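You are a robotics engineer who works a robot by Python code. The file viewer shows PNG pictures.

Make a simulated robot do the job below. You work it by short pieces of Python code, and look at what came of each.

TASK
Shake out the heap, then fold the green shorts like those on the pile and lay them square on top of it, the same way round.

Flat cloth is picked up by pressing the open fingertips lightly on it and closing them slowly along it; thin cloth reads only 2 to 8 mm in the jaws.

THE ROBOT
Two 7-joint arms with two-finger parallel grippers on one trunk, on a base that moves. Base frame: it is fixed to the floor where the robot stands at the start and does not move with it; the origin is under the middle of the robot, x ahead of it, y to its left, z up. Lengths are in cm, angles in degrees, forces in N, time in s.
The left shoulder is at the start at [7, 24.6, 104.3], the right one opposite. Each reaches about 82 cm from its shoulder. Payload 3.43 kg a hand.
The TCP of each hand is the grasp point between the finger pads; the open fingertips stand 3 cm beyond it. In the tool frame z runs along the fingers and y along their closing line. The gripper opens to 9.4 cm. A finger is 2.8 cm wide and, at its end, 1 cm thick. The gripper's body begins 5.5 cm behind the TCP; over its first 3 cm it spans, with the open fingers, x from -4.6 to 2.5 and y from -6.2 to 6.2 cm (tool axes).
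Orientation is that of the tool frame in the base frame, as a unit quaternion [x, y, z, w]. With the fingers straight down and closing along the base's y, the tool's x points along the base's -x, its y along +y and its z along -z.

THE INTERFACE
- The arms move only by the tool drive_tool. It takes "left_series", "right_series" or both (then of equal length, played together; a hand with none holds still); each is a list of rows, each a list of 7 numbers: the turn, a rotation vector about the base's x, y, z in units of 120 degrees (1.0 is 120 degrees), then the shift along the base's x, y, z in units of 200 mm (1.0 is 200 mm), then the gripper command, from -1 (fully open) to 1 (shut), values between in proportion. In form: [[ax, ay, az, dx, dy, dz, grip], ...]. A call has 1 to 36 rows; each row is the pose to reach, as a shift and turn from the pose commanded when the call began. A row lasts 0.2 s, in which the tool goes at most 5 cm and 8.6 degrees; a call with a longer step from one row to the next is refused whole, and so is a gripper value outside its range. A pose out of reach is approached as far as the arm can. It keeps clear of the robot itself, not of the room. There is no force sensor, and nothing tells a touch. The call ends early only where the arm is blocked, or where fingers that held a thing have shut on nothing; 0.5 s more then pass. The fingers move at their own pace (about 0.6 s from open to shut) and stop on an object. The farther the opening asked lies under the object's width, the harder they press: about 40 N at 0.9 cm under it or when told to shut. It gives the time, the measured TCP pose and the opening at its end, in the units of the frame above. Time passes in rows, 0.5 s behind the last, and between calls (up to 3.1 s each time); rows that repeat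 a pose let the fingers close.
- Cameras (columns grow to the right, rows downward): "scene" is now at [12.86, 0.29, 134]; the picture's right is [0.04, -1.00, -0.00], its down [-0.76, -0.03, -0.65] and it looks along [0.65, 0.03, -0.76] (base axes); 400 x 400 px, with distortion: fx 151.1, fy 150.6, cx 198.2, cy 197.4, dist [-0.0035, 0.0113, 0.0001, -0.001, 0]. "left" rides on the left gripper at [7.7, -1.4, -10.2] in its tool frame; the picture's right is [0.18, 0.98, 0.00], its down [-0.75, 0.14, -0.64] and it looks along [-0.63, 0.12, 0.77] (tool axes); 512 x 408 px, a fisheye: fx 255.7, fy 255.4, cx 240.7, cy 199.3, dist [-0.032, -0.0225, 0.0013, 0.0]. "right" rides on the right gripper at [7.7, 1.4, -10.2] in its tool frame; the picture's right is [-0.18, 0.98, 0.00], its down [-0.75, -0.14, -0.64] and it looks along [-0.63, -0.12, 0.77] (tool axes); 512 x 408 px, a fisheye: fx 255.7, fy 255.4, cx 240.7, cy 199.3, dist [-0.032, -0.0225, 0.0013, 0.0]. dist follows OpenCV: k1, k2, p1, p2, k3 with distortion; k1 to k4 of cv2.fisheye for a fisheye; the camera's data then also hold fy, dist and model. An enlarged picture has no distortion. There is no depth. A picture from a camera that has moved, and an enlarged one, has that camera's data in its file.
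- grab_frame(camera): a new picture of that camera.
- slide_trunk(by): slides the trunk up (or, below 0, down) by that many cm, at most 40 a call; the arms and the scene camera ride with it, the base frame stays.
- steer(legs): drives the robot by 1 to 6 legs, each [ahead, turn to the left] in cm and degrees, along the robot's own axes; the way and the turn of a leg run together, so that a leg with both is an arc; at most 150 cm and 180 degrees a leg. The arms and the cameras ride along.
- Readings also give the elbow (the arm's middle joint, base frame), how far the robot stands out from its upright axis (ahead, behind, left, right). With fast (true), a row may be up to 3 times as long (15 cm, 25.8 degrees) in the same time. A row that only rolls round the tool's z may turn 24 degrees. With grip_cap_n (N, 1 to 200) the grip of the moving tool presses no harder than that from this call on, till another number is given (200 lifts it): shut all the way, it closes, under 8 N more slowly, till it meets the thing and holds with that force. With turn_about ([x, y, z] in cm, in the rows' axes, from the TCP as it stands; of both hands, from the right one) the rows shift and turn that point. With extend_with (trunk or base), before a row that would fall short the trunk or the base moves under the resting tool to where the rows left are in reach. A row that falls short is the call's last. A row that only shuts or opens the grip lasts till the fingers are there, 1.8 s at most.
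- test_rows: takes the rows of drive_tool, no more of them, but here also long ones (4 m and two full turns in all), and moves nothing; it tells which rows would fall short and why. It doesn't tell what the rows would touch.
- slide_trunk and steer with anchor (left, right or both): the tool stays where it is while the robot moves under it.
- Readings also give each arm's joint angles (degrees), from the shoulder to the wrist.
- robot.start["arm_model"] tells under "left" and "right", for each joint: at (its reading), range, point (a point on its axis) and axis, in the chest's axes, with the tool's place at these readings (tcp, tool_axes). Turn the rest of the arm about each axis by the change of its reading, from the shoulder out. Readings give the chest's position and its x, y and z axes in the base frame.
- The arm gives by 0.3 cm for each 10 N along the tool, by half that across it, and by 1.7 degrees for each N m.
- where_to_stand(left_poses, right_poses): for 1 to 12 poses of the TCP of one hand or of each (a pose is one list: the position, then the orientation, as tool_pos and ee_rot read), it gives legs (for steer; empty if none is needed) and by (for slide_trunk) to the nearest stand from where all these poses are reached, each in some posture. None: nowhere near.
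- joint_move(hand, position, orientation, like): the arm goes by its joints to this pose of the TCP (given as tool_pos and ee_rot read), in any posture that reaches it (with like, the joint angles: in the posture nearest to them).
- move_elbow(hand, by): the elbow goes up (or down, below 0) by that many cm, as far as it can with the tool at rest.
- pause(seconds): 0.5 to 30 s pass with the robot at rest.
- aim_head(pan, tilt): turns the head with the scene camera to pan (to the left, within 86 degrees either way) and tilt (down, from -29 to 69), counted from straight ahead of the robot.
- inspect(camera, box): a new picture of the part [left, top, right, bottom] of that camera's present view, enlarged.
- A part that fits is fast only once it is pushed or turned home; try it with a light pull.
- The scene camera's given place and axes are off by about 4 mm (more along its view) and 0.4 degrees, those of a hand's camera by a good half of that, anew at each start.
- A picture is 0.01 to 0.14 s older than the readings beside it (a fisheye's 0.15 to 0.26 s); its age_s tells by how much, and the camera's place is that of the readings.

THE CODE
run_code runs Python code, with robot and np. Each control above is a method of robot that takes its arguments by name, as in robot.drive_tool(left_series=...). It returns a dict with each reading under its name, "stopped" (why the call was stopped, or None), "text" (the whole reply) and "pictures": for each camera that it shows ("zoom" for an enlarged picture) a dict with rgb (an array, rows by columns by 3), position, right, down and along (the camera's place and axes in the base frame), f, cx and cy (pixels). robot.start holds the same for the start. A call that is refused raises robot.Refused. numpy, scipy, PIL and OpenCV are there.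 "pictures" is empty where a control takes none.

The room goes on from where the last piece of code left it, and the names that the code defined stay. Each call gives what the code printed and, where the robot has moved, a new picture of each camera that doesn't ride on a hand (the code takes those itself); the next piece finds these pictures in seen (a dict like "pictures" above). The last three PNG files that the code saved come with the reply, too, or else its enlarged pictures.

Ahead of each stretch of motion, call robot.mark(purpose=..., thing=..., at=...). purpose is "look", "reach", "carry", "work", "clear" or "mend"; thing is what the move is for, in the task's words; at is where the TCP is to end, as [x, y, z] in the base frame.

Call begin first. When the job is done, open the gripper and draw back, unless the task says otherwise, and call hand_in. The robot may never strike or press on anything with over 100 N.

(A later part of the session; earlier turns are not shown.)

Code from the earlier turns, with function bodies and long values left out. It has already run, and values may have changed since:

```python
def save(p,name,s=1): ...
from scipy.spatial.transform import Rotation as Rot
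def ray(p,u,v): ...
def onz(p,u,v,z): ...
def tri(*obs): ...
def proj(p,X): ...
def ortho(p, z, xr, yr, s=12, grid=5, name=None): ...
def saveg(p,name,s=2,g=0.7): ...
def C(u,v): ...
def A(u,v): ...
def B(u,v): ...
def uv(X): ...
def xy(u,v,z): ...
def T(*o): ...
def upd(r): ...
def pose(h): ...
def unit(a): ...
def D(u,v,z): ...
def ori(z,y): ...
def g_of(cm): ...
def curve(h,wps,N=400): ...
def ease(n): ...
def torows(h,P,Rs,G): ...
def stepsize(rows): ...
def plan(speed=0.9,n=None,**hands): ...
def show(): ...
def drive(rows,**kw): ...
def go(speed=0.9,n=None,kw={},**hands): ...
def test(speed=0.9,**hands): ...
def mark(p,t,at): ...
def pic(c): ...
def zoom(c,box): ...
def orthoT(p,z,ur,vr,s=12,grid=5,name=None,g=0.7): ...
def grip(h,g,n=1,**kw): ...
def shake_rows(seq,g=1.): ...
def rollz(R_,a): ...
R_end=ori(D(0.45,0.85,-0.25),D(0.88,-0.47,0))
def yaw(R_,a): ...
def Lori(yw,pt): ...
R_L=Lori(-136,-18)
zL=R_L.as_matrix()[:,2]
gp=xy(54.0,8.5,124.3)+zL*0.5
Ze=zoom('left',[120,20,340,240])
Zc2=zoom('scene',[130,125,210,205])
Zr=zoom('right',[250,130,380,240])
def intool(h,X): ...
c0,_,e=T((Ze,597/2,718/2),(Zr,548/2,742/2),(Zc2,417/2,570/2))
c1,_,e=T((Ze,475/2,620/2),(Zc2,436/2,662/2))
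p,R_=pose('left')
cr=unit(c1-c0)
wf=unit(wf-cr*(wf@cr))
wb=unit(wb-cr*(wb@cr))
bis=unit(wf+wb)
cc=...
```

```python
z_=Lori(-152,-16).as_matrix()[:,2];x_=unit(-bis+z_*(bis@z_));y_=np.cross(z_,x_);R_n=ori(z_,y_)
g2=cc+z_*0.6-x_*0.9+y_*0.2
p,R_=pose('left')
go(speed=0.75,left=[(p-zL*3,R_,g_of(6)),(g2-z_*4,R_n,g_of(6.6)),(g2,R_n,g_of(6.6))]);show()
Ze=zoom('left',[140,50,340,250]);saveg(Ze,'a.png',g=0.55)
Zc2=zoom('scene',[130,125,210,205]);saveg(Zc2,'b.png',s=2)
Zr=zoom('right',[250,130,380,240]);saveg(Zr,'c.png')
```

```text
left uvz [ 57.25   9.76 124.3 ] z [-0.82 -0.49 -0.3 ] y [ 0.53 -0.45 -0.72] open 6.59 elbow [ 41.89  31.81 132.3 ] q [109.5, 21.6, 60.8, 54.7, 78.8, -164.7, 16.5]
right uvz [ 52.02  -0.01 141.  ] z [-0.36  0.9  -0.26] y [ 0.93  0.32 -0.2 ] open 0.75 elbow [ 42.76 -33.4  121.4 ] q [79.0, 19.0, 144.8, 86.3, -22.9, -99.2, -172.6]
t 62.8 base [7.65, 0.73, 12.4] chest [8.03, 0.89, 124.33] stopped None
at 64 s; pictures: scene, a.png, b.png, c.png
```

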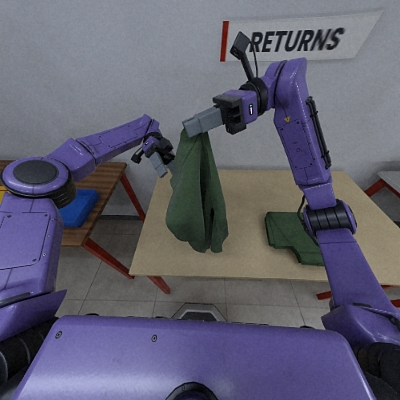

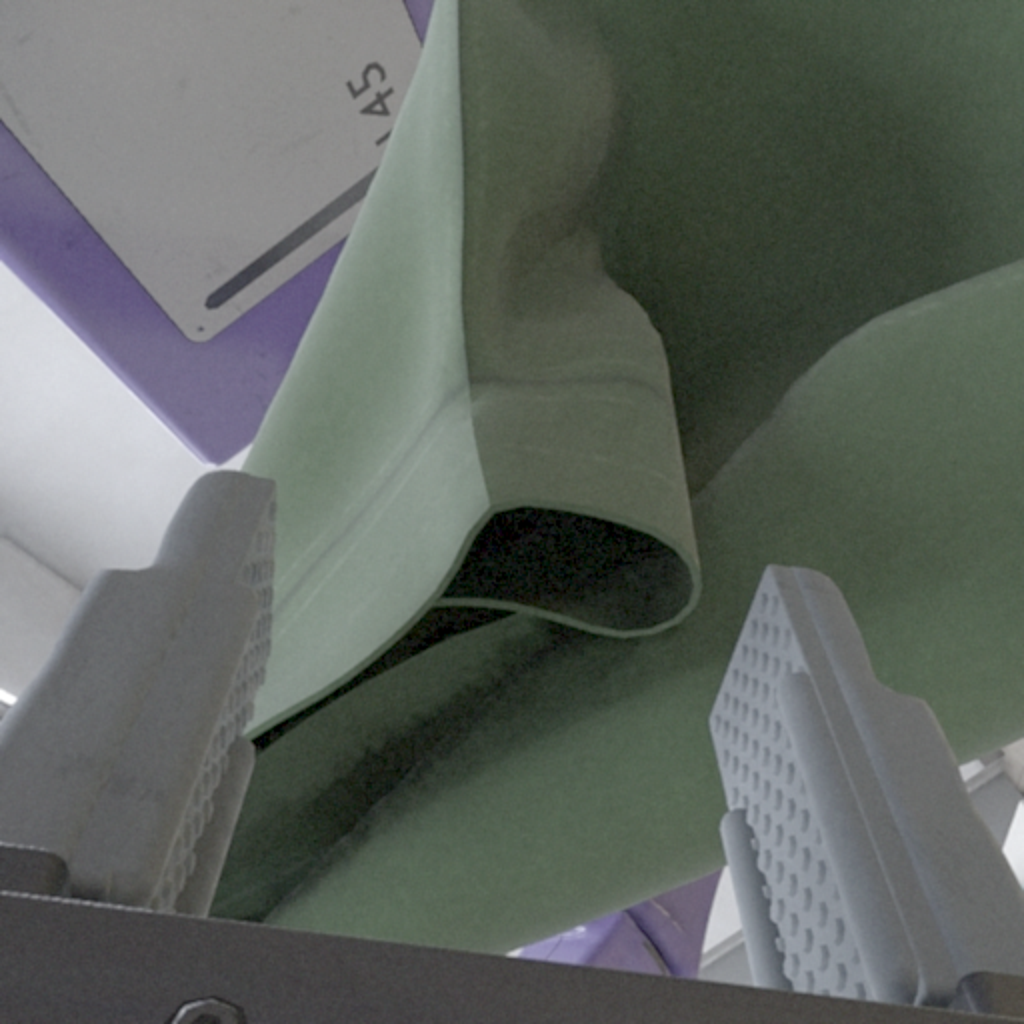

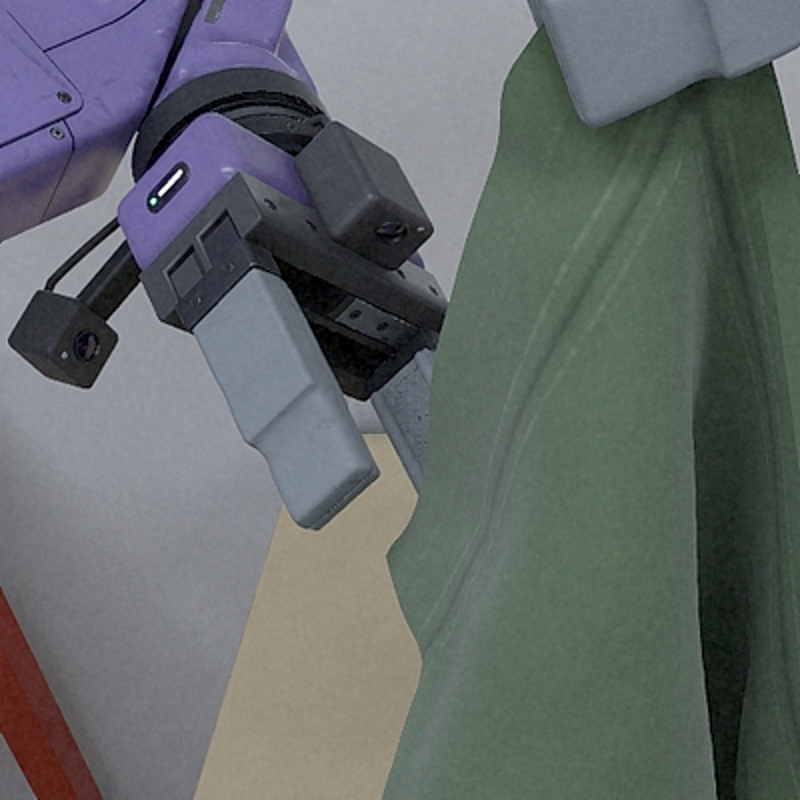

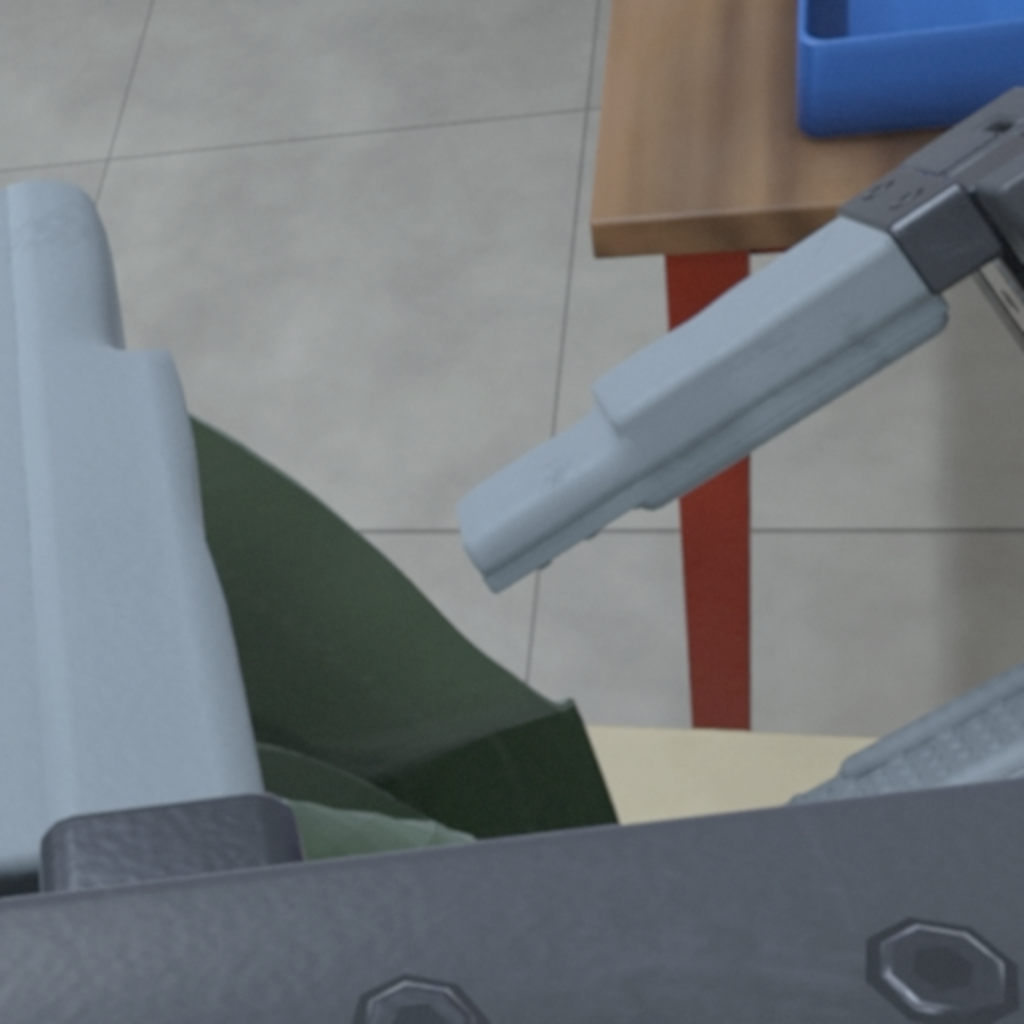

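```python
c0,_,e=T((Ze,492/2,510/2),(Zr,574/2,702/2),(Zc2,387/2,555/2));print(uv(c0),e,intool('left',c0))
p,R_=pose('left');M=R_.as_matrix()
g2=c0+M[:,2]*0.7-M[:,0]*1.0+M[:,1]*0.3
print(uv(g2))
mv=dict(left=[(g2,R_,g_of(6.4))]);test(speed=0.4,**mv)
r=go(speed=0.4,**mv);show()
Ze=zoom('left',[140,50,340,250]);saveg(Ze,'a.png',g=0.55)
Zc2=zoom('scene',[130,125,210,205]);saveg(Zc2,'b.png',s=2)
Zr=zoom('right',[250,130,380,240]);saveg(Zr,'c.png')
```

```text
[ 54.12   9.27 122.79] [0.24, 0.35, 0.14] [ 1.26 -0.35  3.26]
[ 53.92   8.05 122.99]
every row is in reach
left uvz [ 53.92   8.04 123.  ] z [-0.82 -0.49 -0.3 ] y [ 0.53 -0.45 -0.72] open 6.3 elbow [ 40.74  33.92 133.7 ] q [113.3, 25.7, 57.9, 68.7, 59.7, -141.3, -5.0]
right uvz [ 52.03  -0.02 141.01] z [-0.36  0.9  -0.26] y [ 0.93  0.32 -0.2 ] open 0.75 elbow [ 42.76 -33.4  121.4 ] q [79.0, 19.0, 144.8, 86.3, -22.9, -99.2, -172.6]
t 67.7 base [7.65, 0.73, 12.4] chest [8.04, 0.89, 124.34] stopped None
at 69 s; pictures: scene, a.png, b.png, c.png
```

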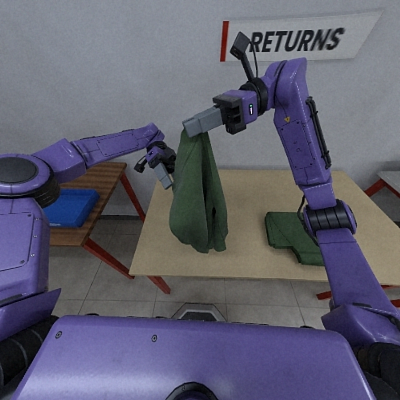

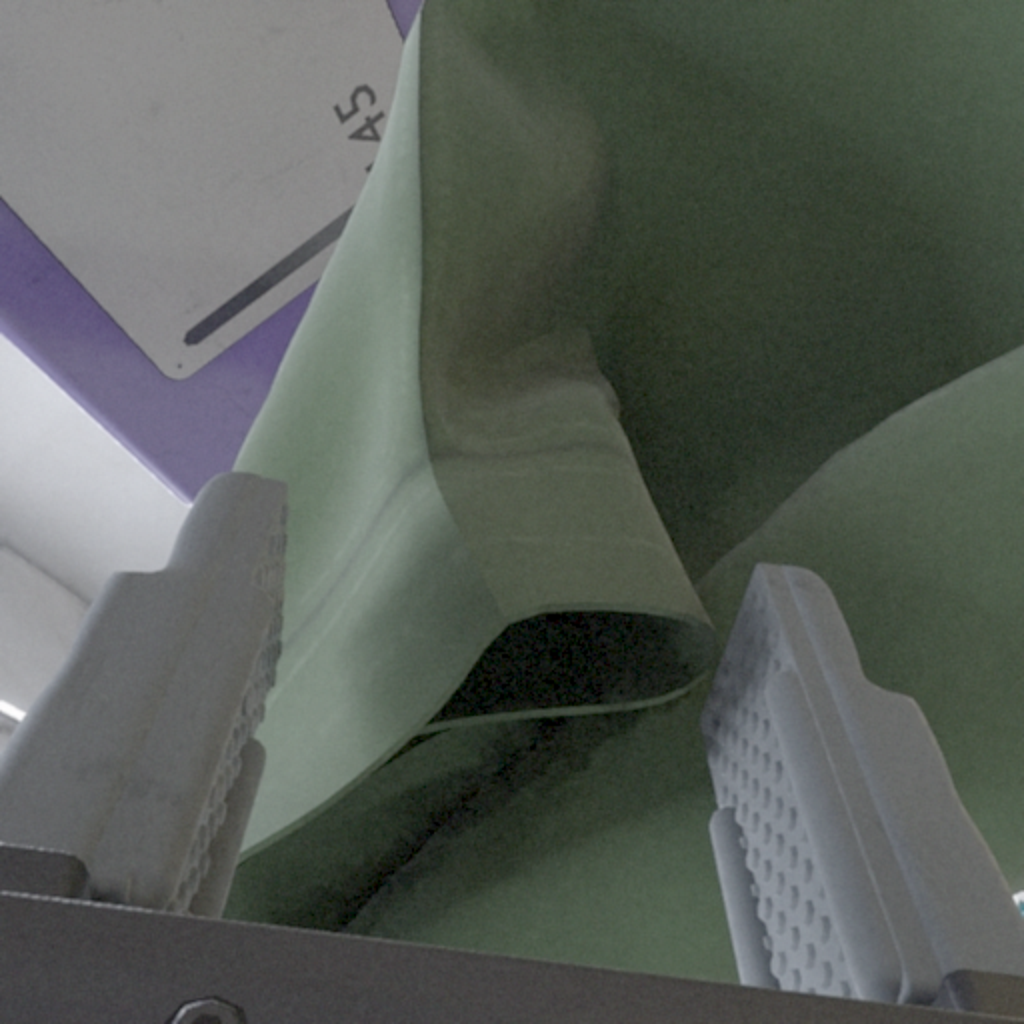

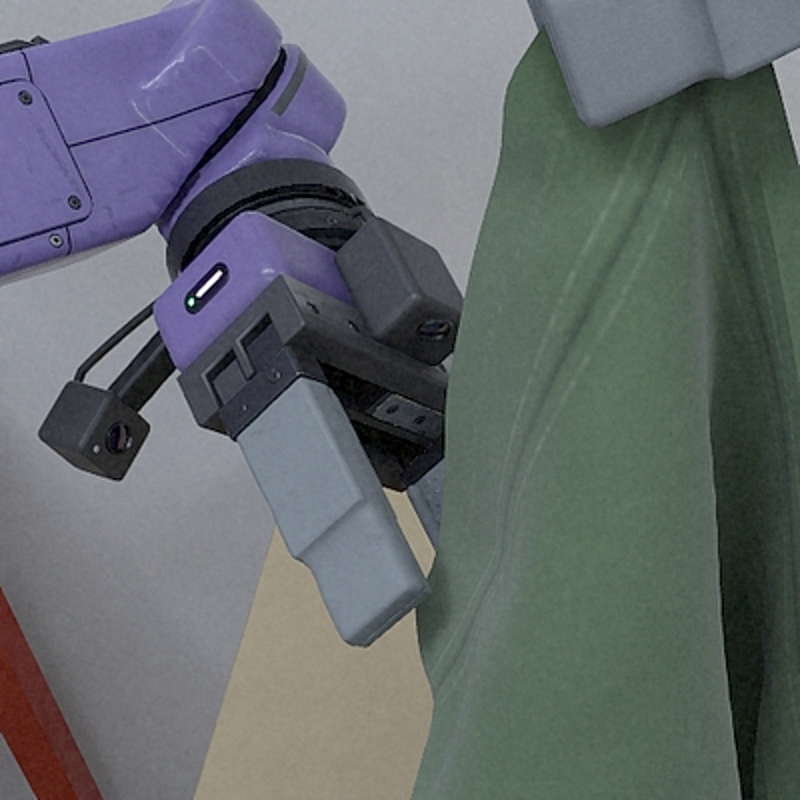

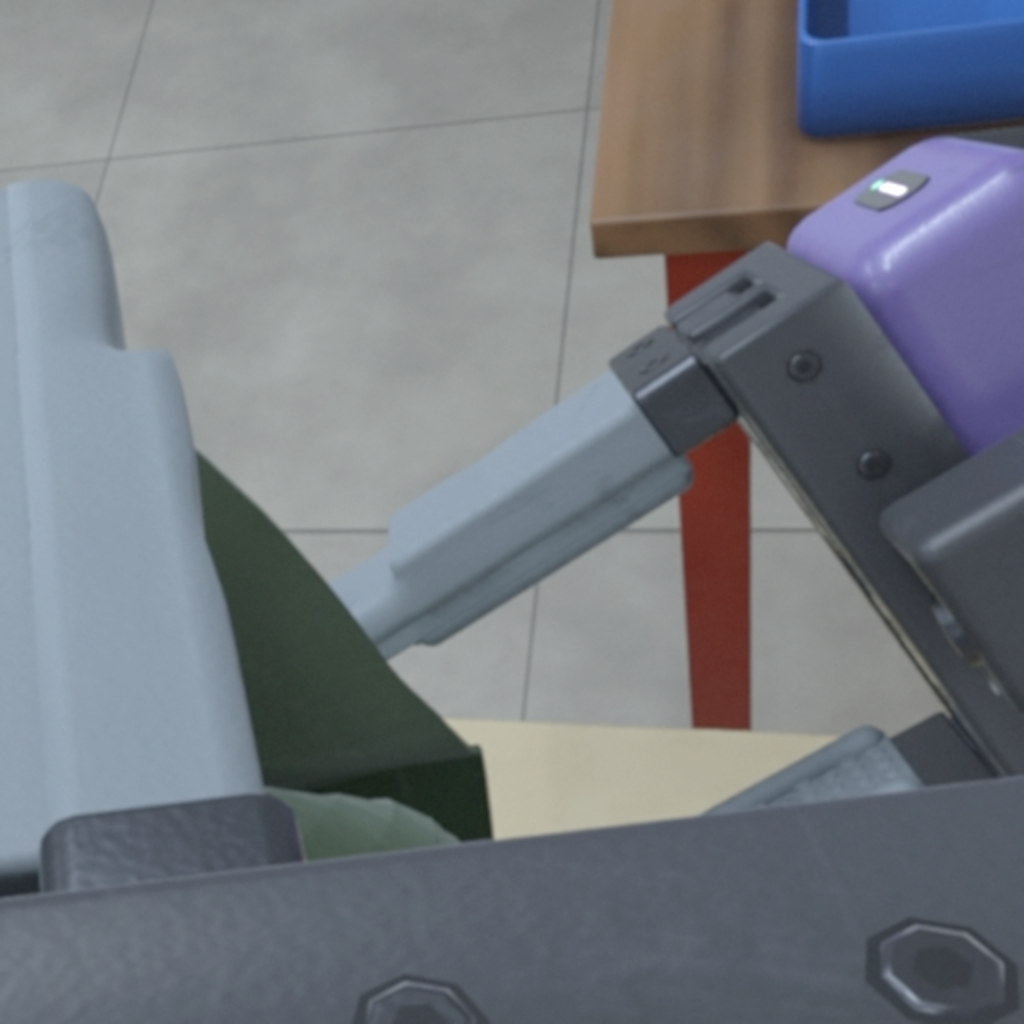

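```python
c0,_,e=T((Ze,505/2,625/2),(Zr,480/2,748/2));print(uv(c0),e,intool('left',c0))
mark('work','green shorts: pinch waist corner',pose('left')[0])
p,R_=pose('left');M=R_.as_matrix()
go(n=4,left=[(p-M[:,1]*0.5+M[:,2]*0.3,R_,g_of(3.0))]);show()
Ze=zoom('left',[140,50,340,250]);saveg(Ze,'a.png',g=0.55)
Zc2=zoom('scene',[130,125,210,205]);saveg(Zc2,'b.png',s=2)
Zr=zoom('right',[250,130,380,240]);saveg(Zr,'c.png')
```

```text
[ 52.7    8.19 122.36] [0.07, 0.07] [ 0.78 -0.25  1.12]
left uvz [ 53.38   8.14 123.26] z [-0.82 -0.49 -0.3 ] y [ 0.53 -0.45 -0.72] open 2.9 elbow [ 40.43  34.4  134.  ] q [114.2, 26.7, 57.8, 70.6, 58.8, -139.9, -5.8]
right uvz [ 52.05  -0.02 141.  ] z [-0.36  0.9  -0.26] y [ 0.93  0.32 -0.2 ] open 0.75 elbow [ 42.76 -33.4  121.4 ] q [79.0, 19.0, 144.8, 86.3, -22.9, -99.2, -172.6]
t 70.3 base [7.65, 0.73, 12.4] chest [8.06, 0.89, 124.34] stopped None
at 71 s; pictures: scene, a.png, b.png, c.png
```

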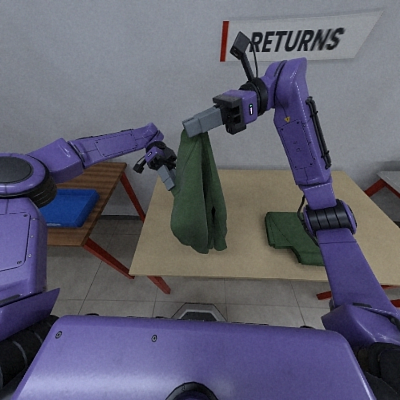

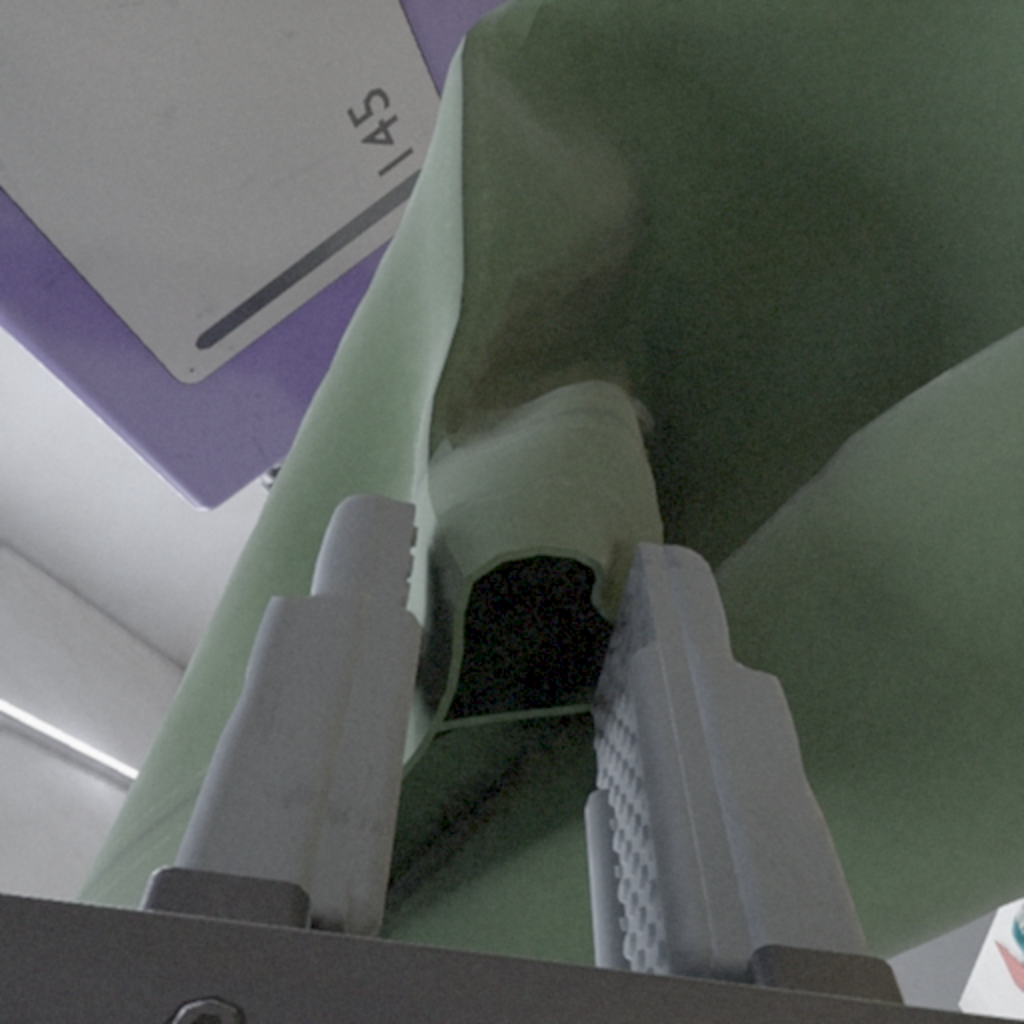

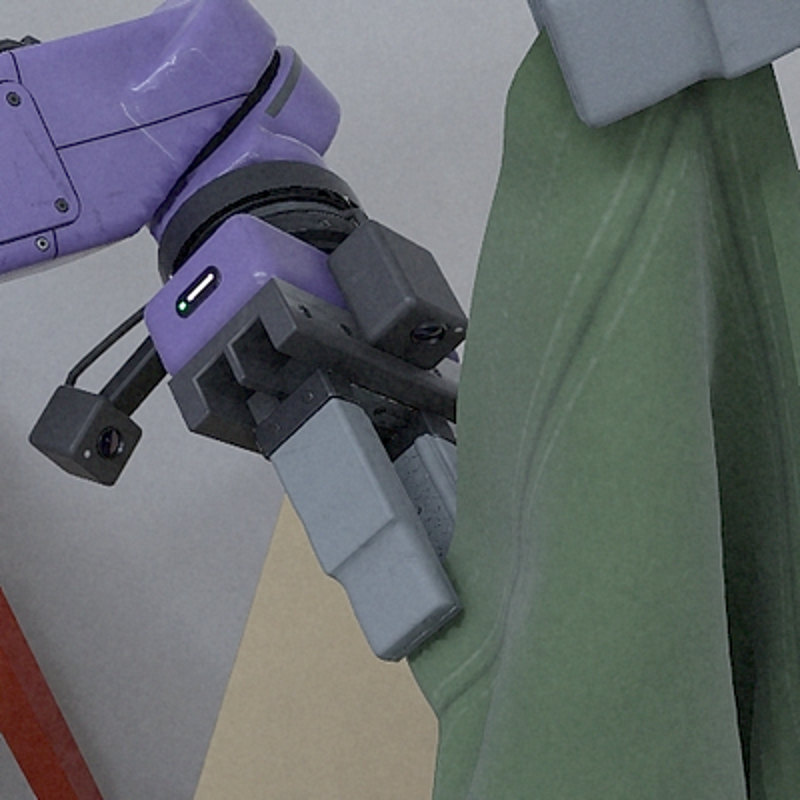

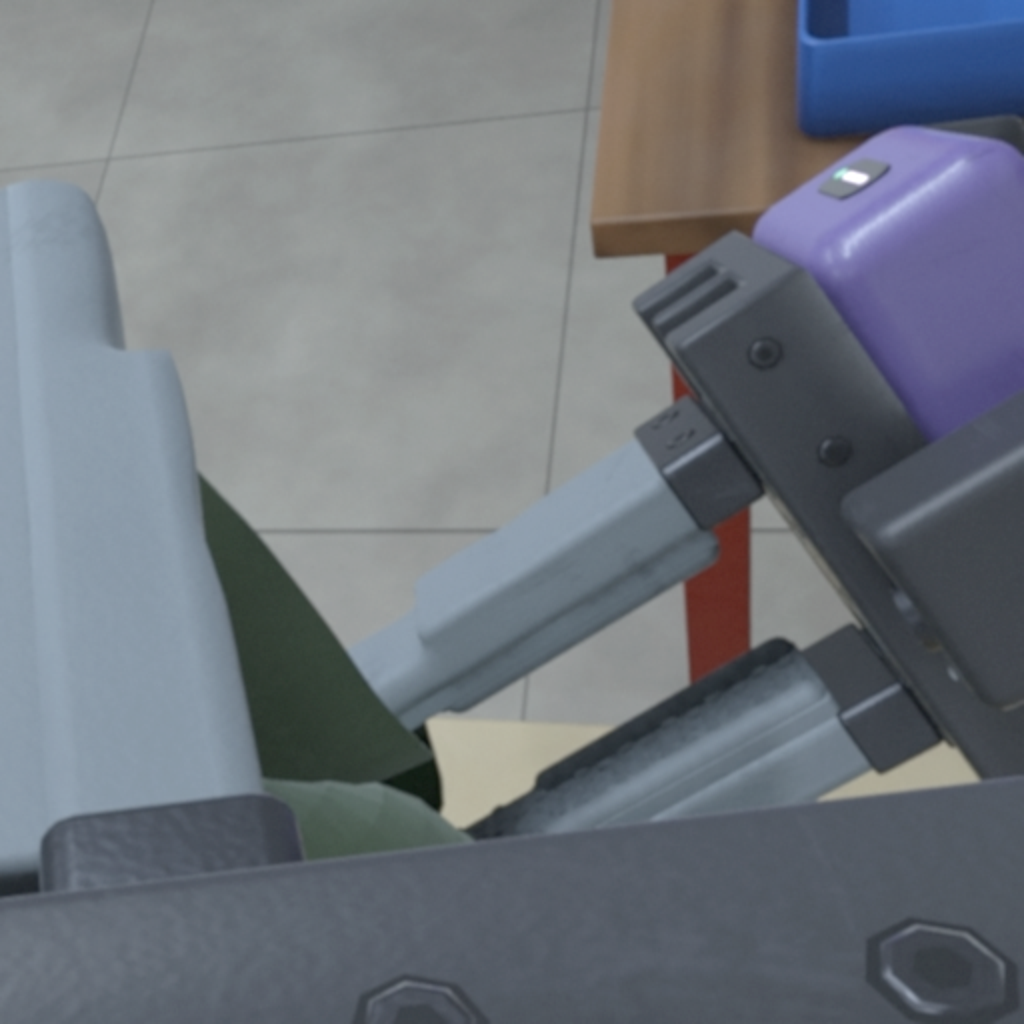

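```python
p,R_=pose('left');M=R_.as_matrix()
go(n=4,left=[(p+M[:,2]*0.3,R_,1)]);show()
Ze=zoom('left',[170,80,310,220]);saveg(Ze,'a.png',g=0.5)
Zc2=zoom('scene',[130,125,210,205]);saveg(Zc2,'b.png',s=2)
Zr=zoom('right',[250,130,380,240]);saveg(Zr,'c.png')
```

```text
left uvz [ 53.16   8.03 123.27] z [-0.82 -0.49 -0.3 ] y [ 0.53 -0.45 -0.72] open 0.29 elbow [ 40.35  34.52 134.  ] q [114.4, 26.9, 57.7, 71.4, 58.3, -139.1, -6.3]
right uvz [ 52.05  -0.   140.98] z [-0.36  0.9  -0.26] y [ 0.93  0.32 -0.2 ] open 0.75 elbow [ 42.76 -33.4  121.4 ] q [79.0, 19.0, 144.8, 86.4, -22.9, -99.2, -172.6]
t 72.3 base [7.65, 0.73, 12.4] chest [8.06, 0.89, 124.34] stopped None
at 73 s; pictures: scene, a.png, b.png, c.png
```

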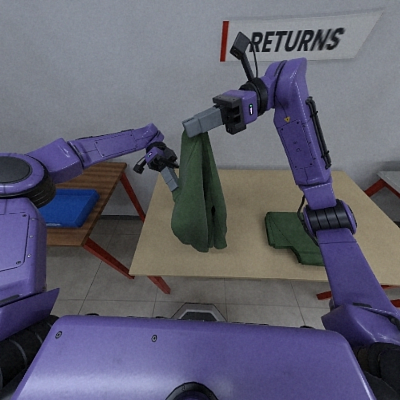

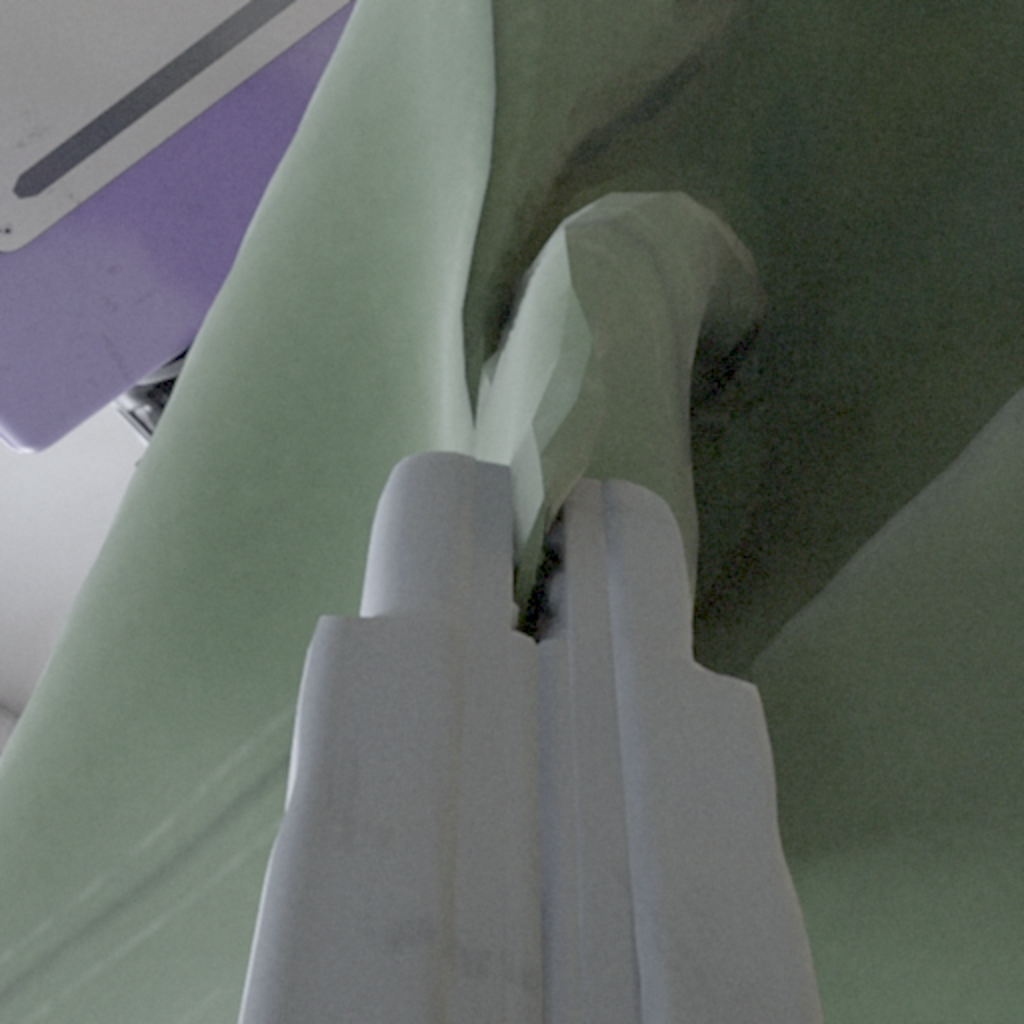

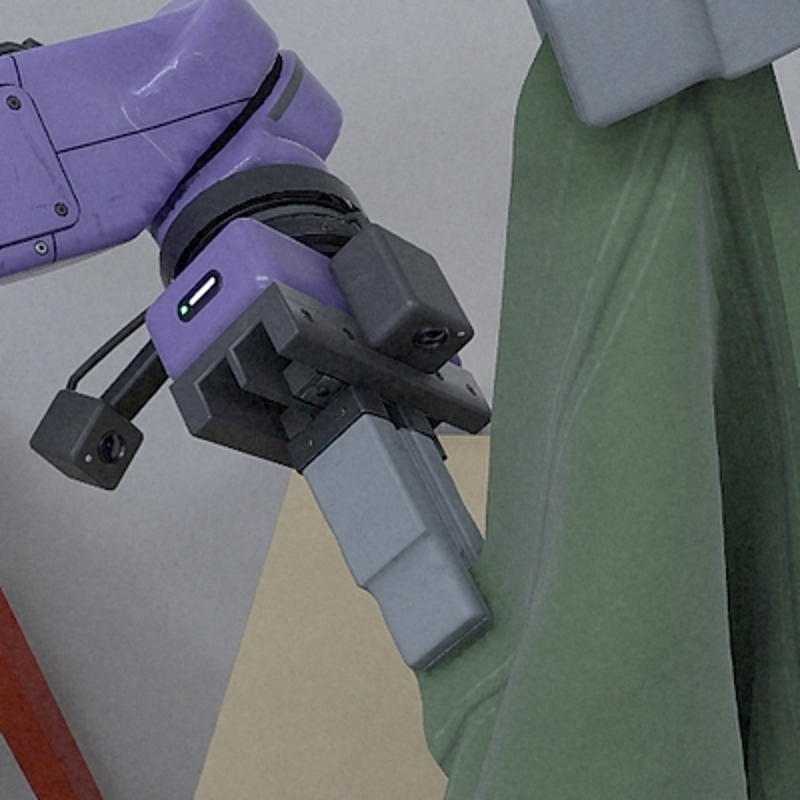

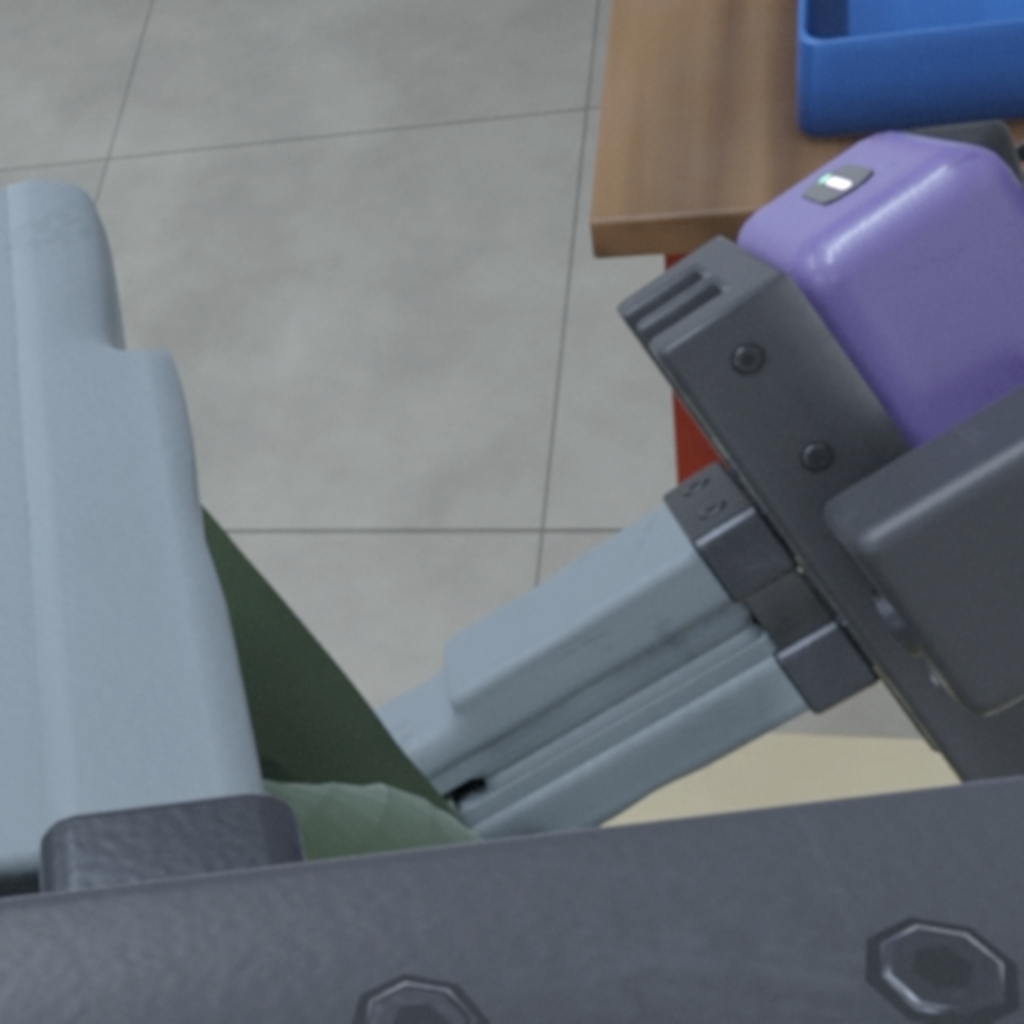

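```python
L_a=ori(D(-0.35,-0.75,-0.55),D(0.85,-0.45,-0.1))
L_b=ori(D(0.2,-0.6,-0.77),D(0.97,0.1,0.2))
L_c=ori(D(0.55,-0.25,-0.8),D(0.82,0,0.57))
R_a=rollz(yaw(R_end,15),25)
mv=dict(left=[(xy(54,13,131),L_a,1),(xy(54,15,140),L_b,1),(xy(53,11,147),L_c,1)],right=[(xy(52.5,-1,137),rollz(yaw(R_end,32),18),1),(xy(53,-1,134),R_a,1)])
rows=plan(0.7,**mv)
print(robot.test_rows(**rows)['text'])
def track(rows,h,off=2):
    p0,R0_=pose(h);a=np.array(rows[h+'_series']);Rs=Rot.from_rotvec(np.radians(a[:,:3]*120))*R0_
    return p0+a[:,3:6]*20+Rs.apply([0,0,off])
print(np.linalg.norm(track(rows,'left')-track(rows,'right'),axis=1))
```

```text
every row is in reach
[18.23 17.59 16.79 16.   15.22 14.49 13.8  13.17 12.67 12.34 12.2  12.29
 12.59 13.04 13.55 13.96 14.27 14.54 14.84 15.14 15.32]
at 73 s; pictures: scene
```

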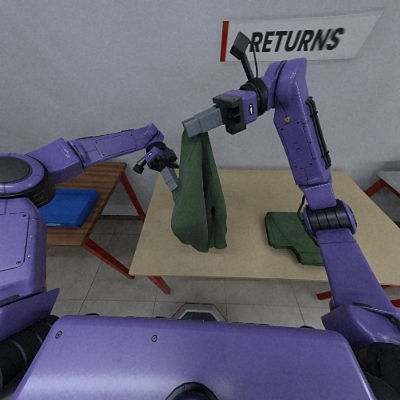

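```python
mark('work','green shorts: lift by the waist corner',xy(53,11,147))
drive(rows);show()
saveg(pic('left'),'l.png',g=0.55);saveg(pic('right'),'r.png')
Zc=zoom('scene',[110,70,280,240]);saveg(Zc,'a.png',s=3)
```

```text
left uvz [ 53.02  10.98 146.87] z [ 0.55 -0.25 -0.8 ] y [0.82 0.   0.57] open 0.27 elbow [ 25.9   39.96 145.9 ] q [155.4, 39.7, 75.4, 93.0, -26.6, -100.3, -7.8]
right uvz [ 53.06  -0.96 134.08] z [ 0.21  0.94 -0.25] y [ 0.86 -0.3  -0.41] open 0.75 elbow [ 36.77 -44.45 120.8 ] q [76.0, 44.9, 131.3, 117.5, -60.5, -55.0, -148.3]
t 77.9 base [7.65, 0.73, 12.4] chest [8.07, 0.93, 124.24] stopped None
at 79 s; pictures: scene, l.png, r.png, a.png
```

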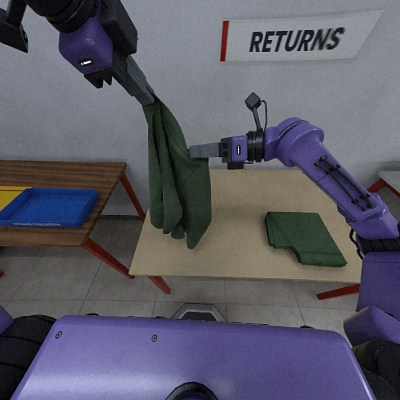

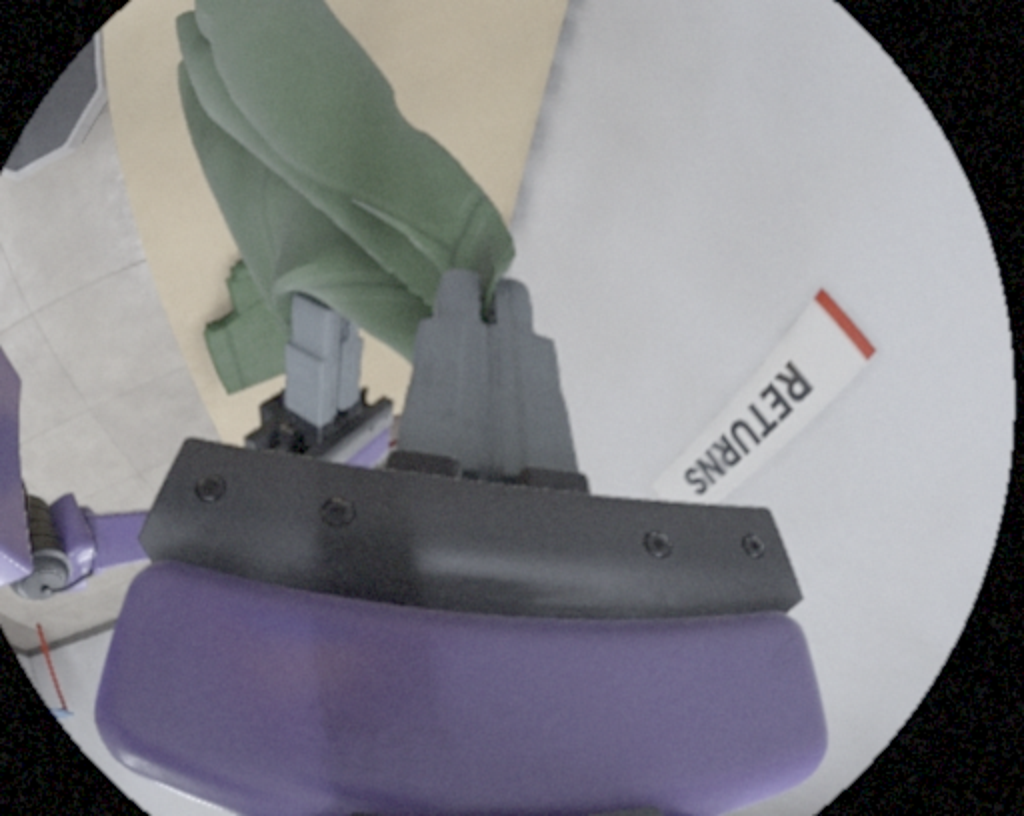

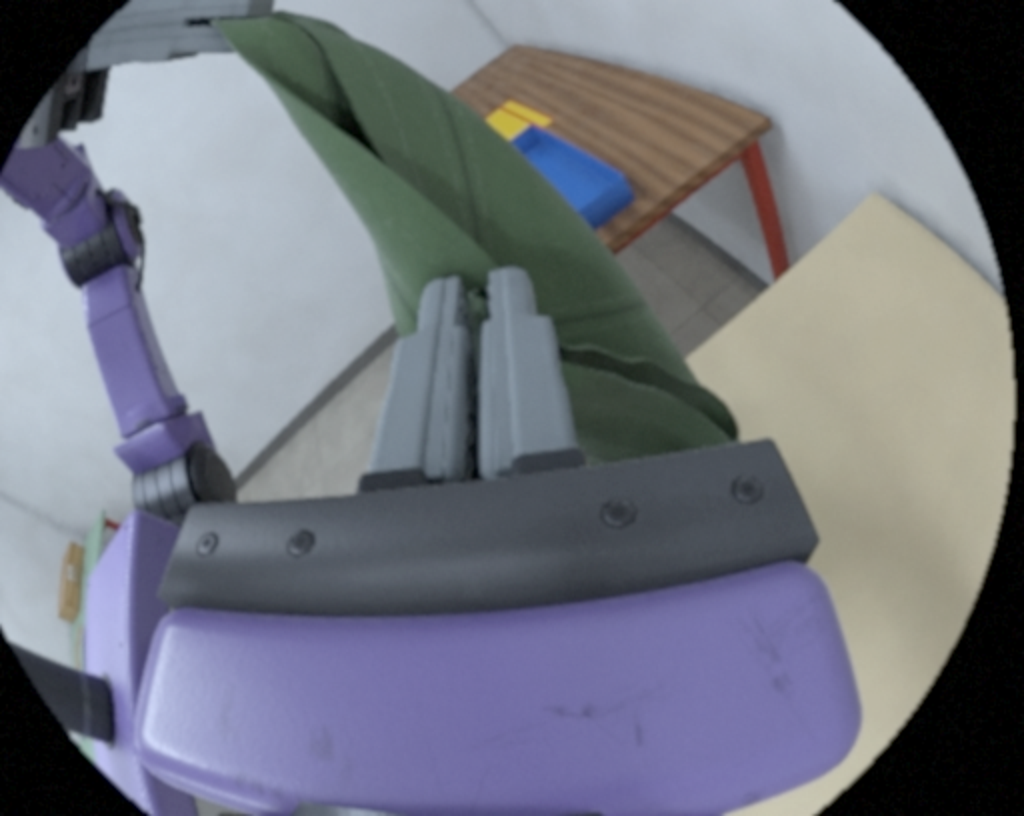

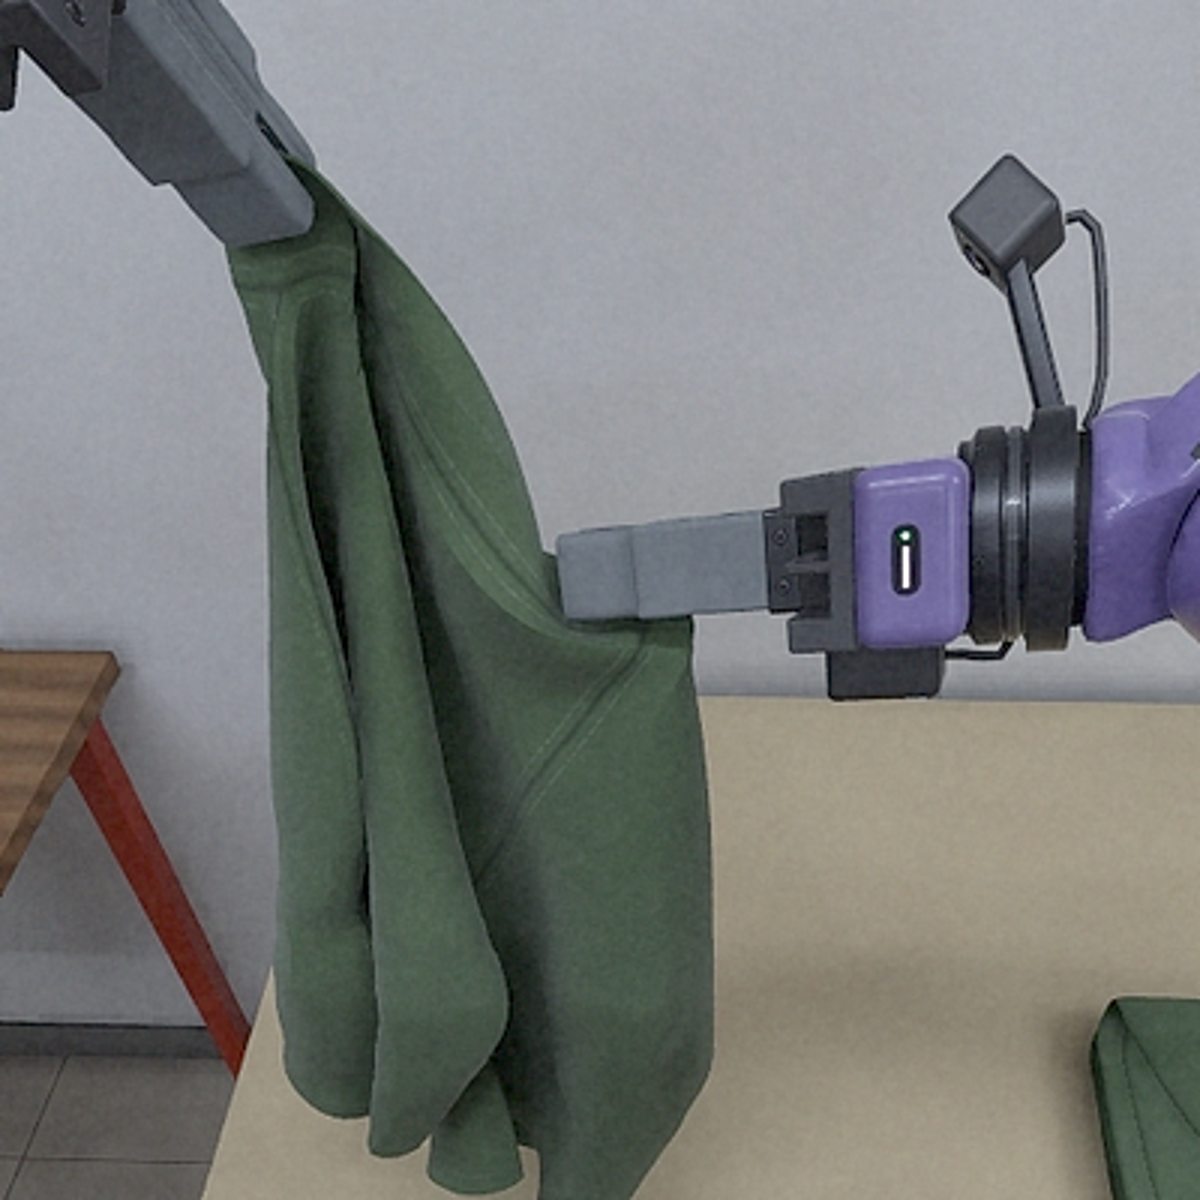

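```python
def Rori(yw,pt):
    c,s=np.cos(np.radians(yw)),np.sin(np.radians(yw));return ori(D(c,s,np.tan(np.radians(pt))),D(-s,c,0))
p,R_=pose('right');M=R_.as_matrix()
R_pre=Rori(75,-25)
R_m=rollz(Rori(78,-20),-80)
mv=dict(right=[(p-M[:,2]*6+xy(0,0,-1),R_,g_of(7)),(xy(52,-12,126),R_m,-1),(xy(52,-14,118),R_pre,-1)],left=[(xy(55,7,152),L_c,1)])
mark('clear','green shorts: waistband middle',p)
grip('right',g_of(5),2)
mark('reach','green shorts: other waist corner',xy(52,-14,118))
test(**mv)
go(**mv);show()
L3=pic('left');R3=pic('right');saveg(L3,'l.png',g=0.55);saveg(R3,'r.png')
Zc=zoom('scene',[110,70,290,250]);saveg(Zc,'a.png',s=3)
```

```text
every row is in reach
left uvz [ 54.95   6.93 152.04] z [ 0.55 -0.25 -0.8 ] y [0.82 0.   0.57] open 0.27 elbow [ 27.29  33.9  148.7 ] q [154.9, 26.2, 75.8, 74.4, -21.2, -104.9, -9.9]
right uvz [ 51.95 -14.06 118.04] z [ 0.23  0.87 -0.43] y [-0.97  0.26 -0.  ] open 9.15 elbow [ 23.01 -53.53 124.  ] q [84.4, 79.5, 99.4, 127.8, -36.1, -45.4, -34.1]
t 85.1 base [7.65, 0.73, 12.4] chest [8.05, 0.87, 124.29] stopped None
at 86 s; pictures: scene, l.png, r.png, a.png
```

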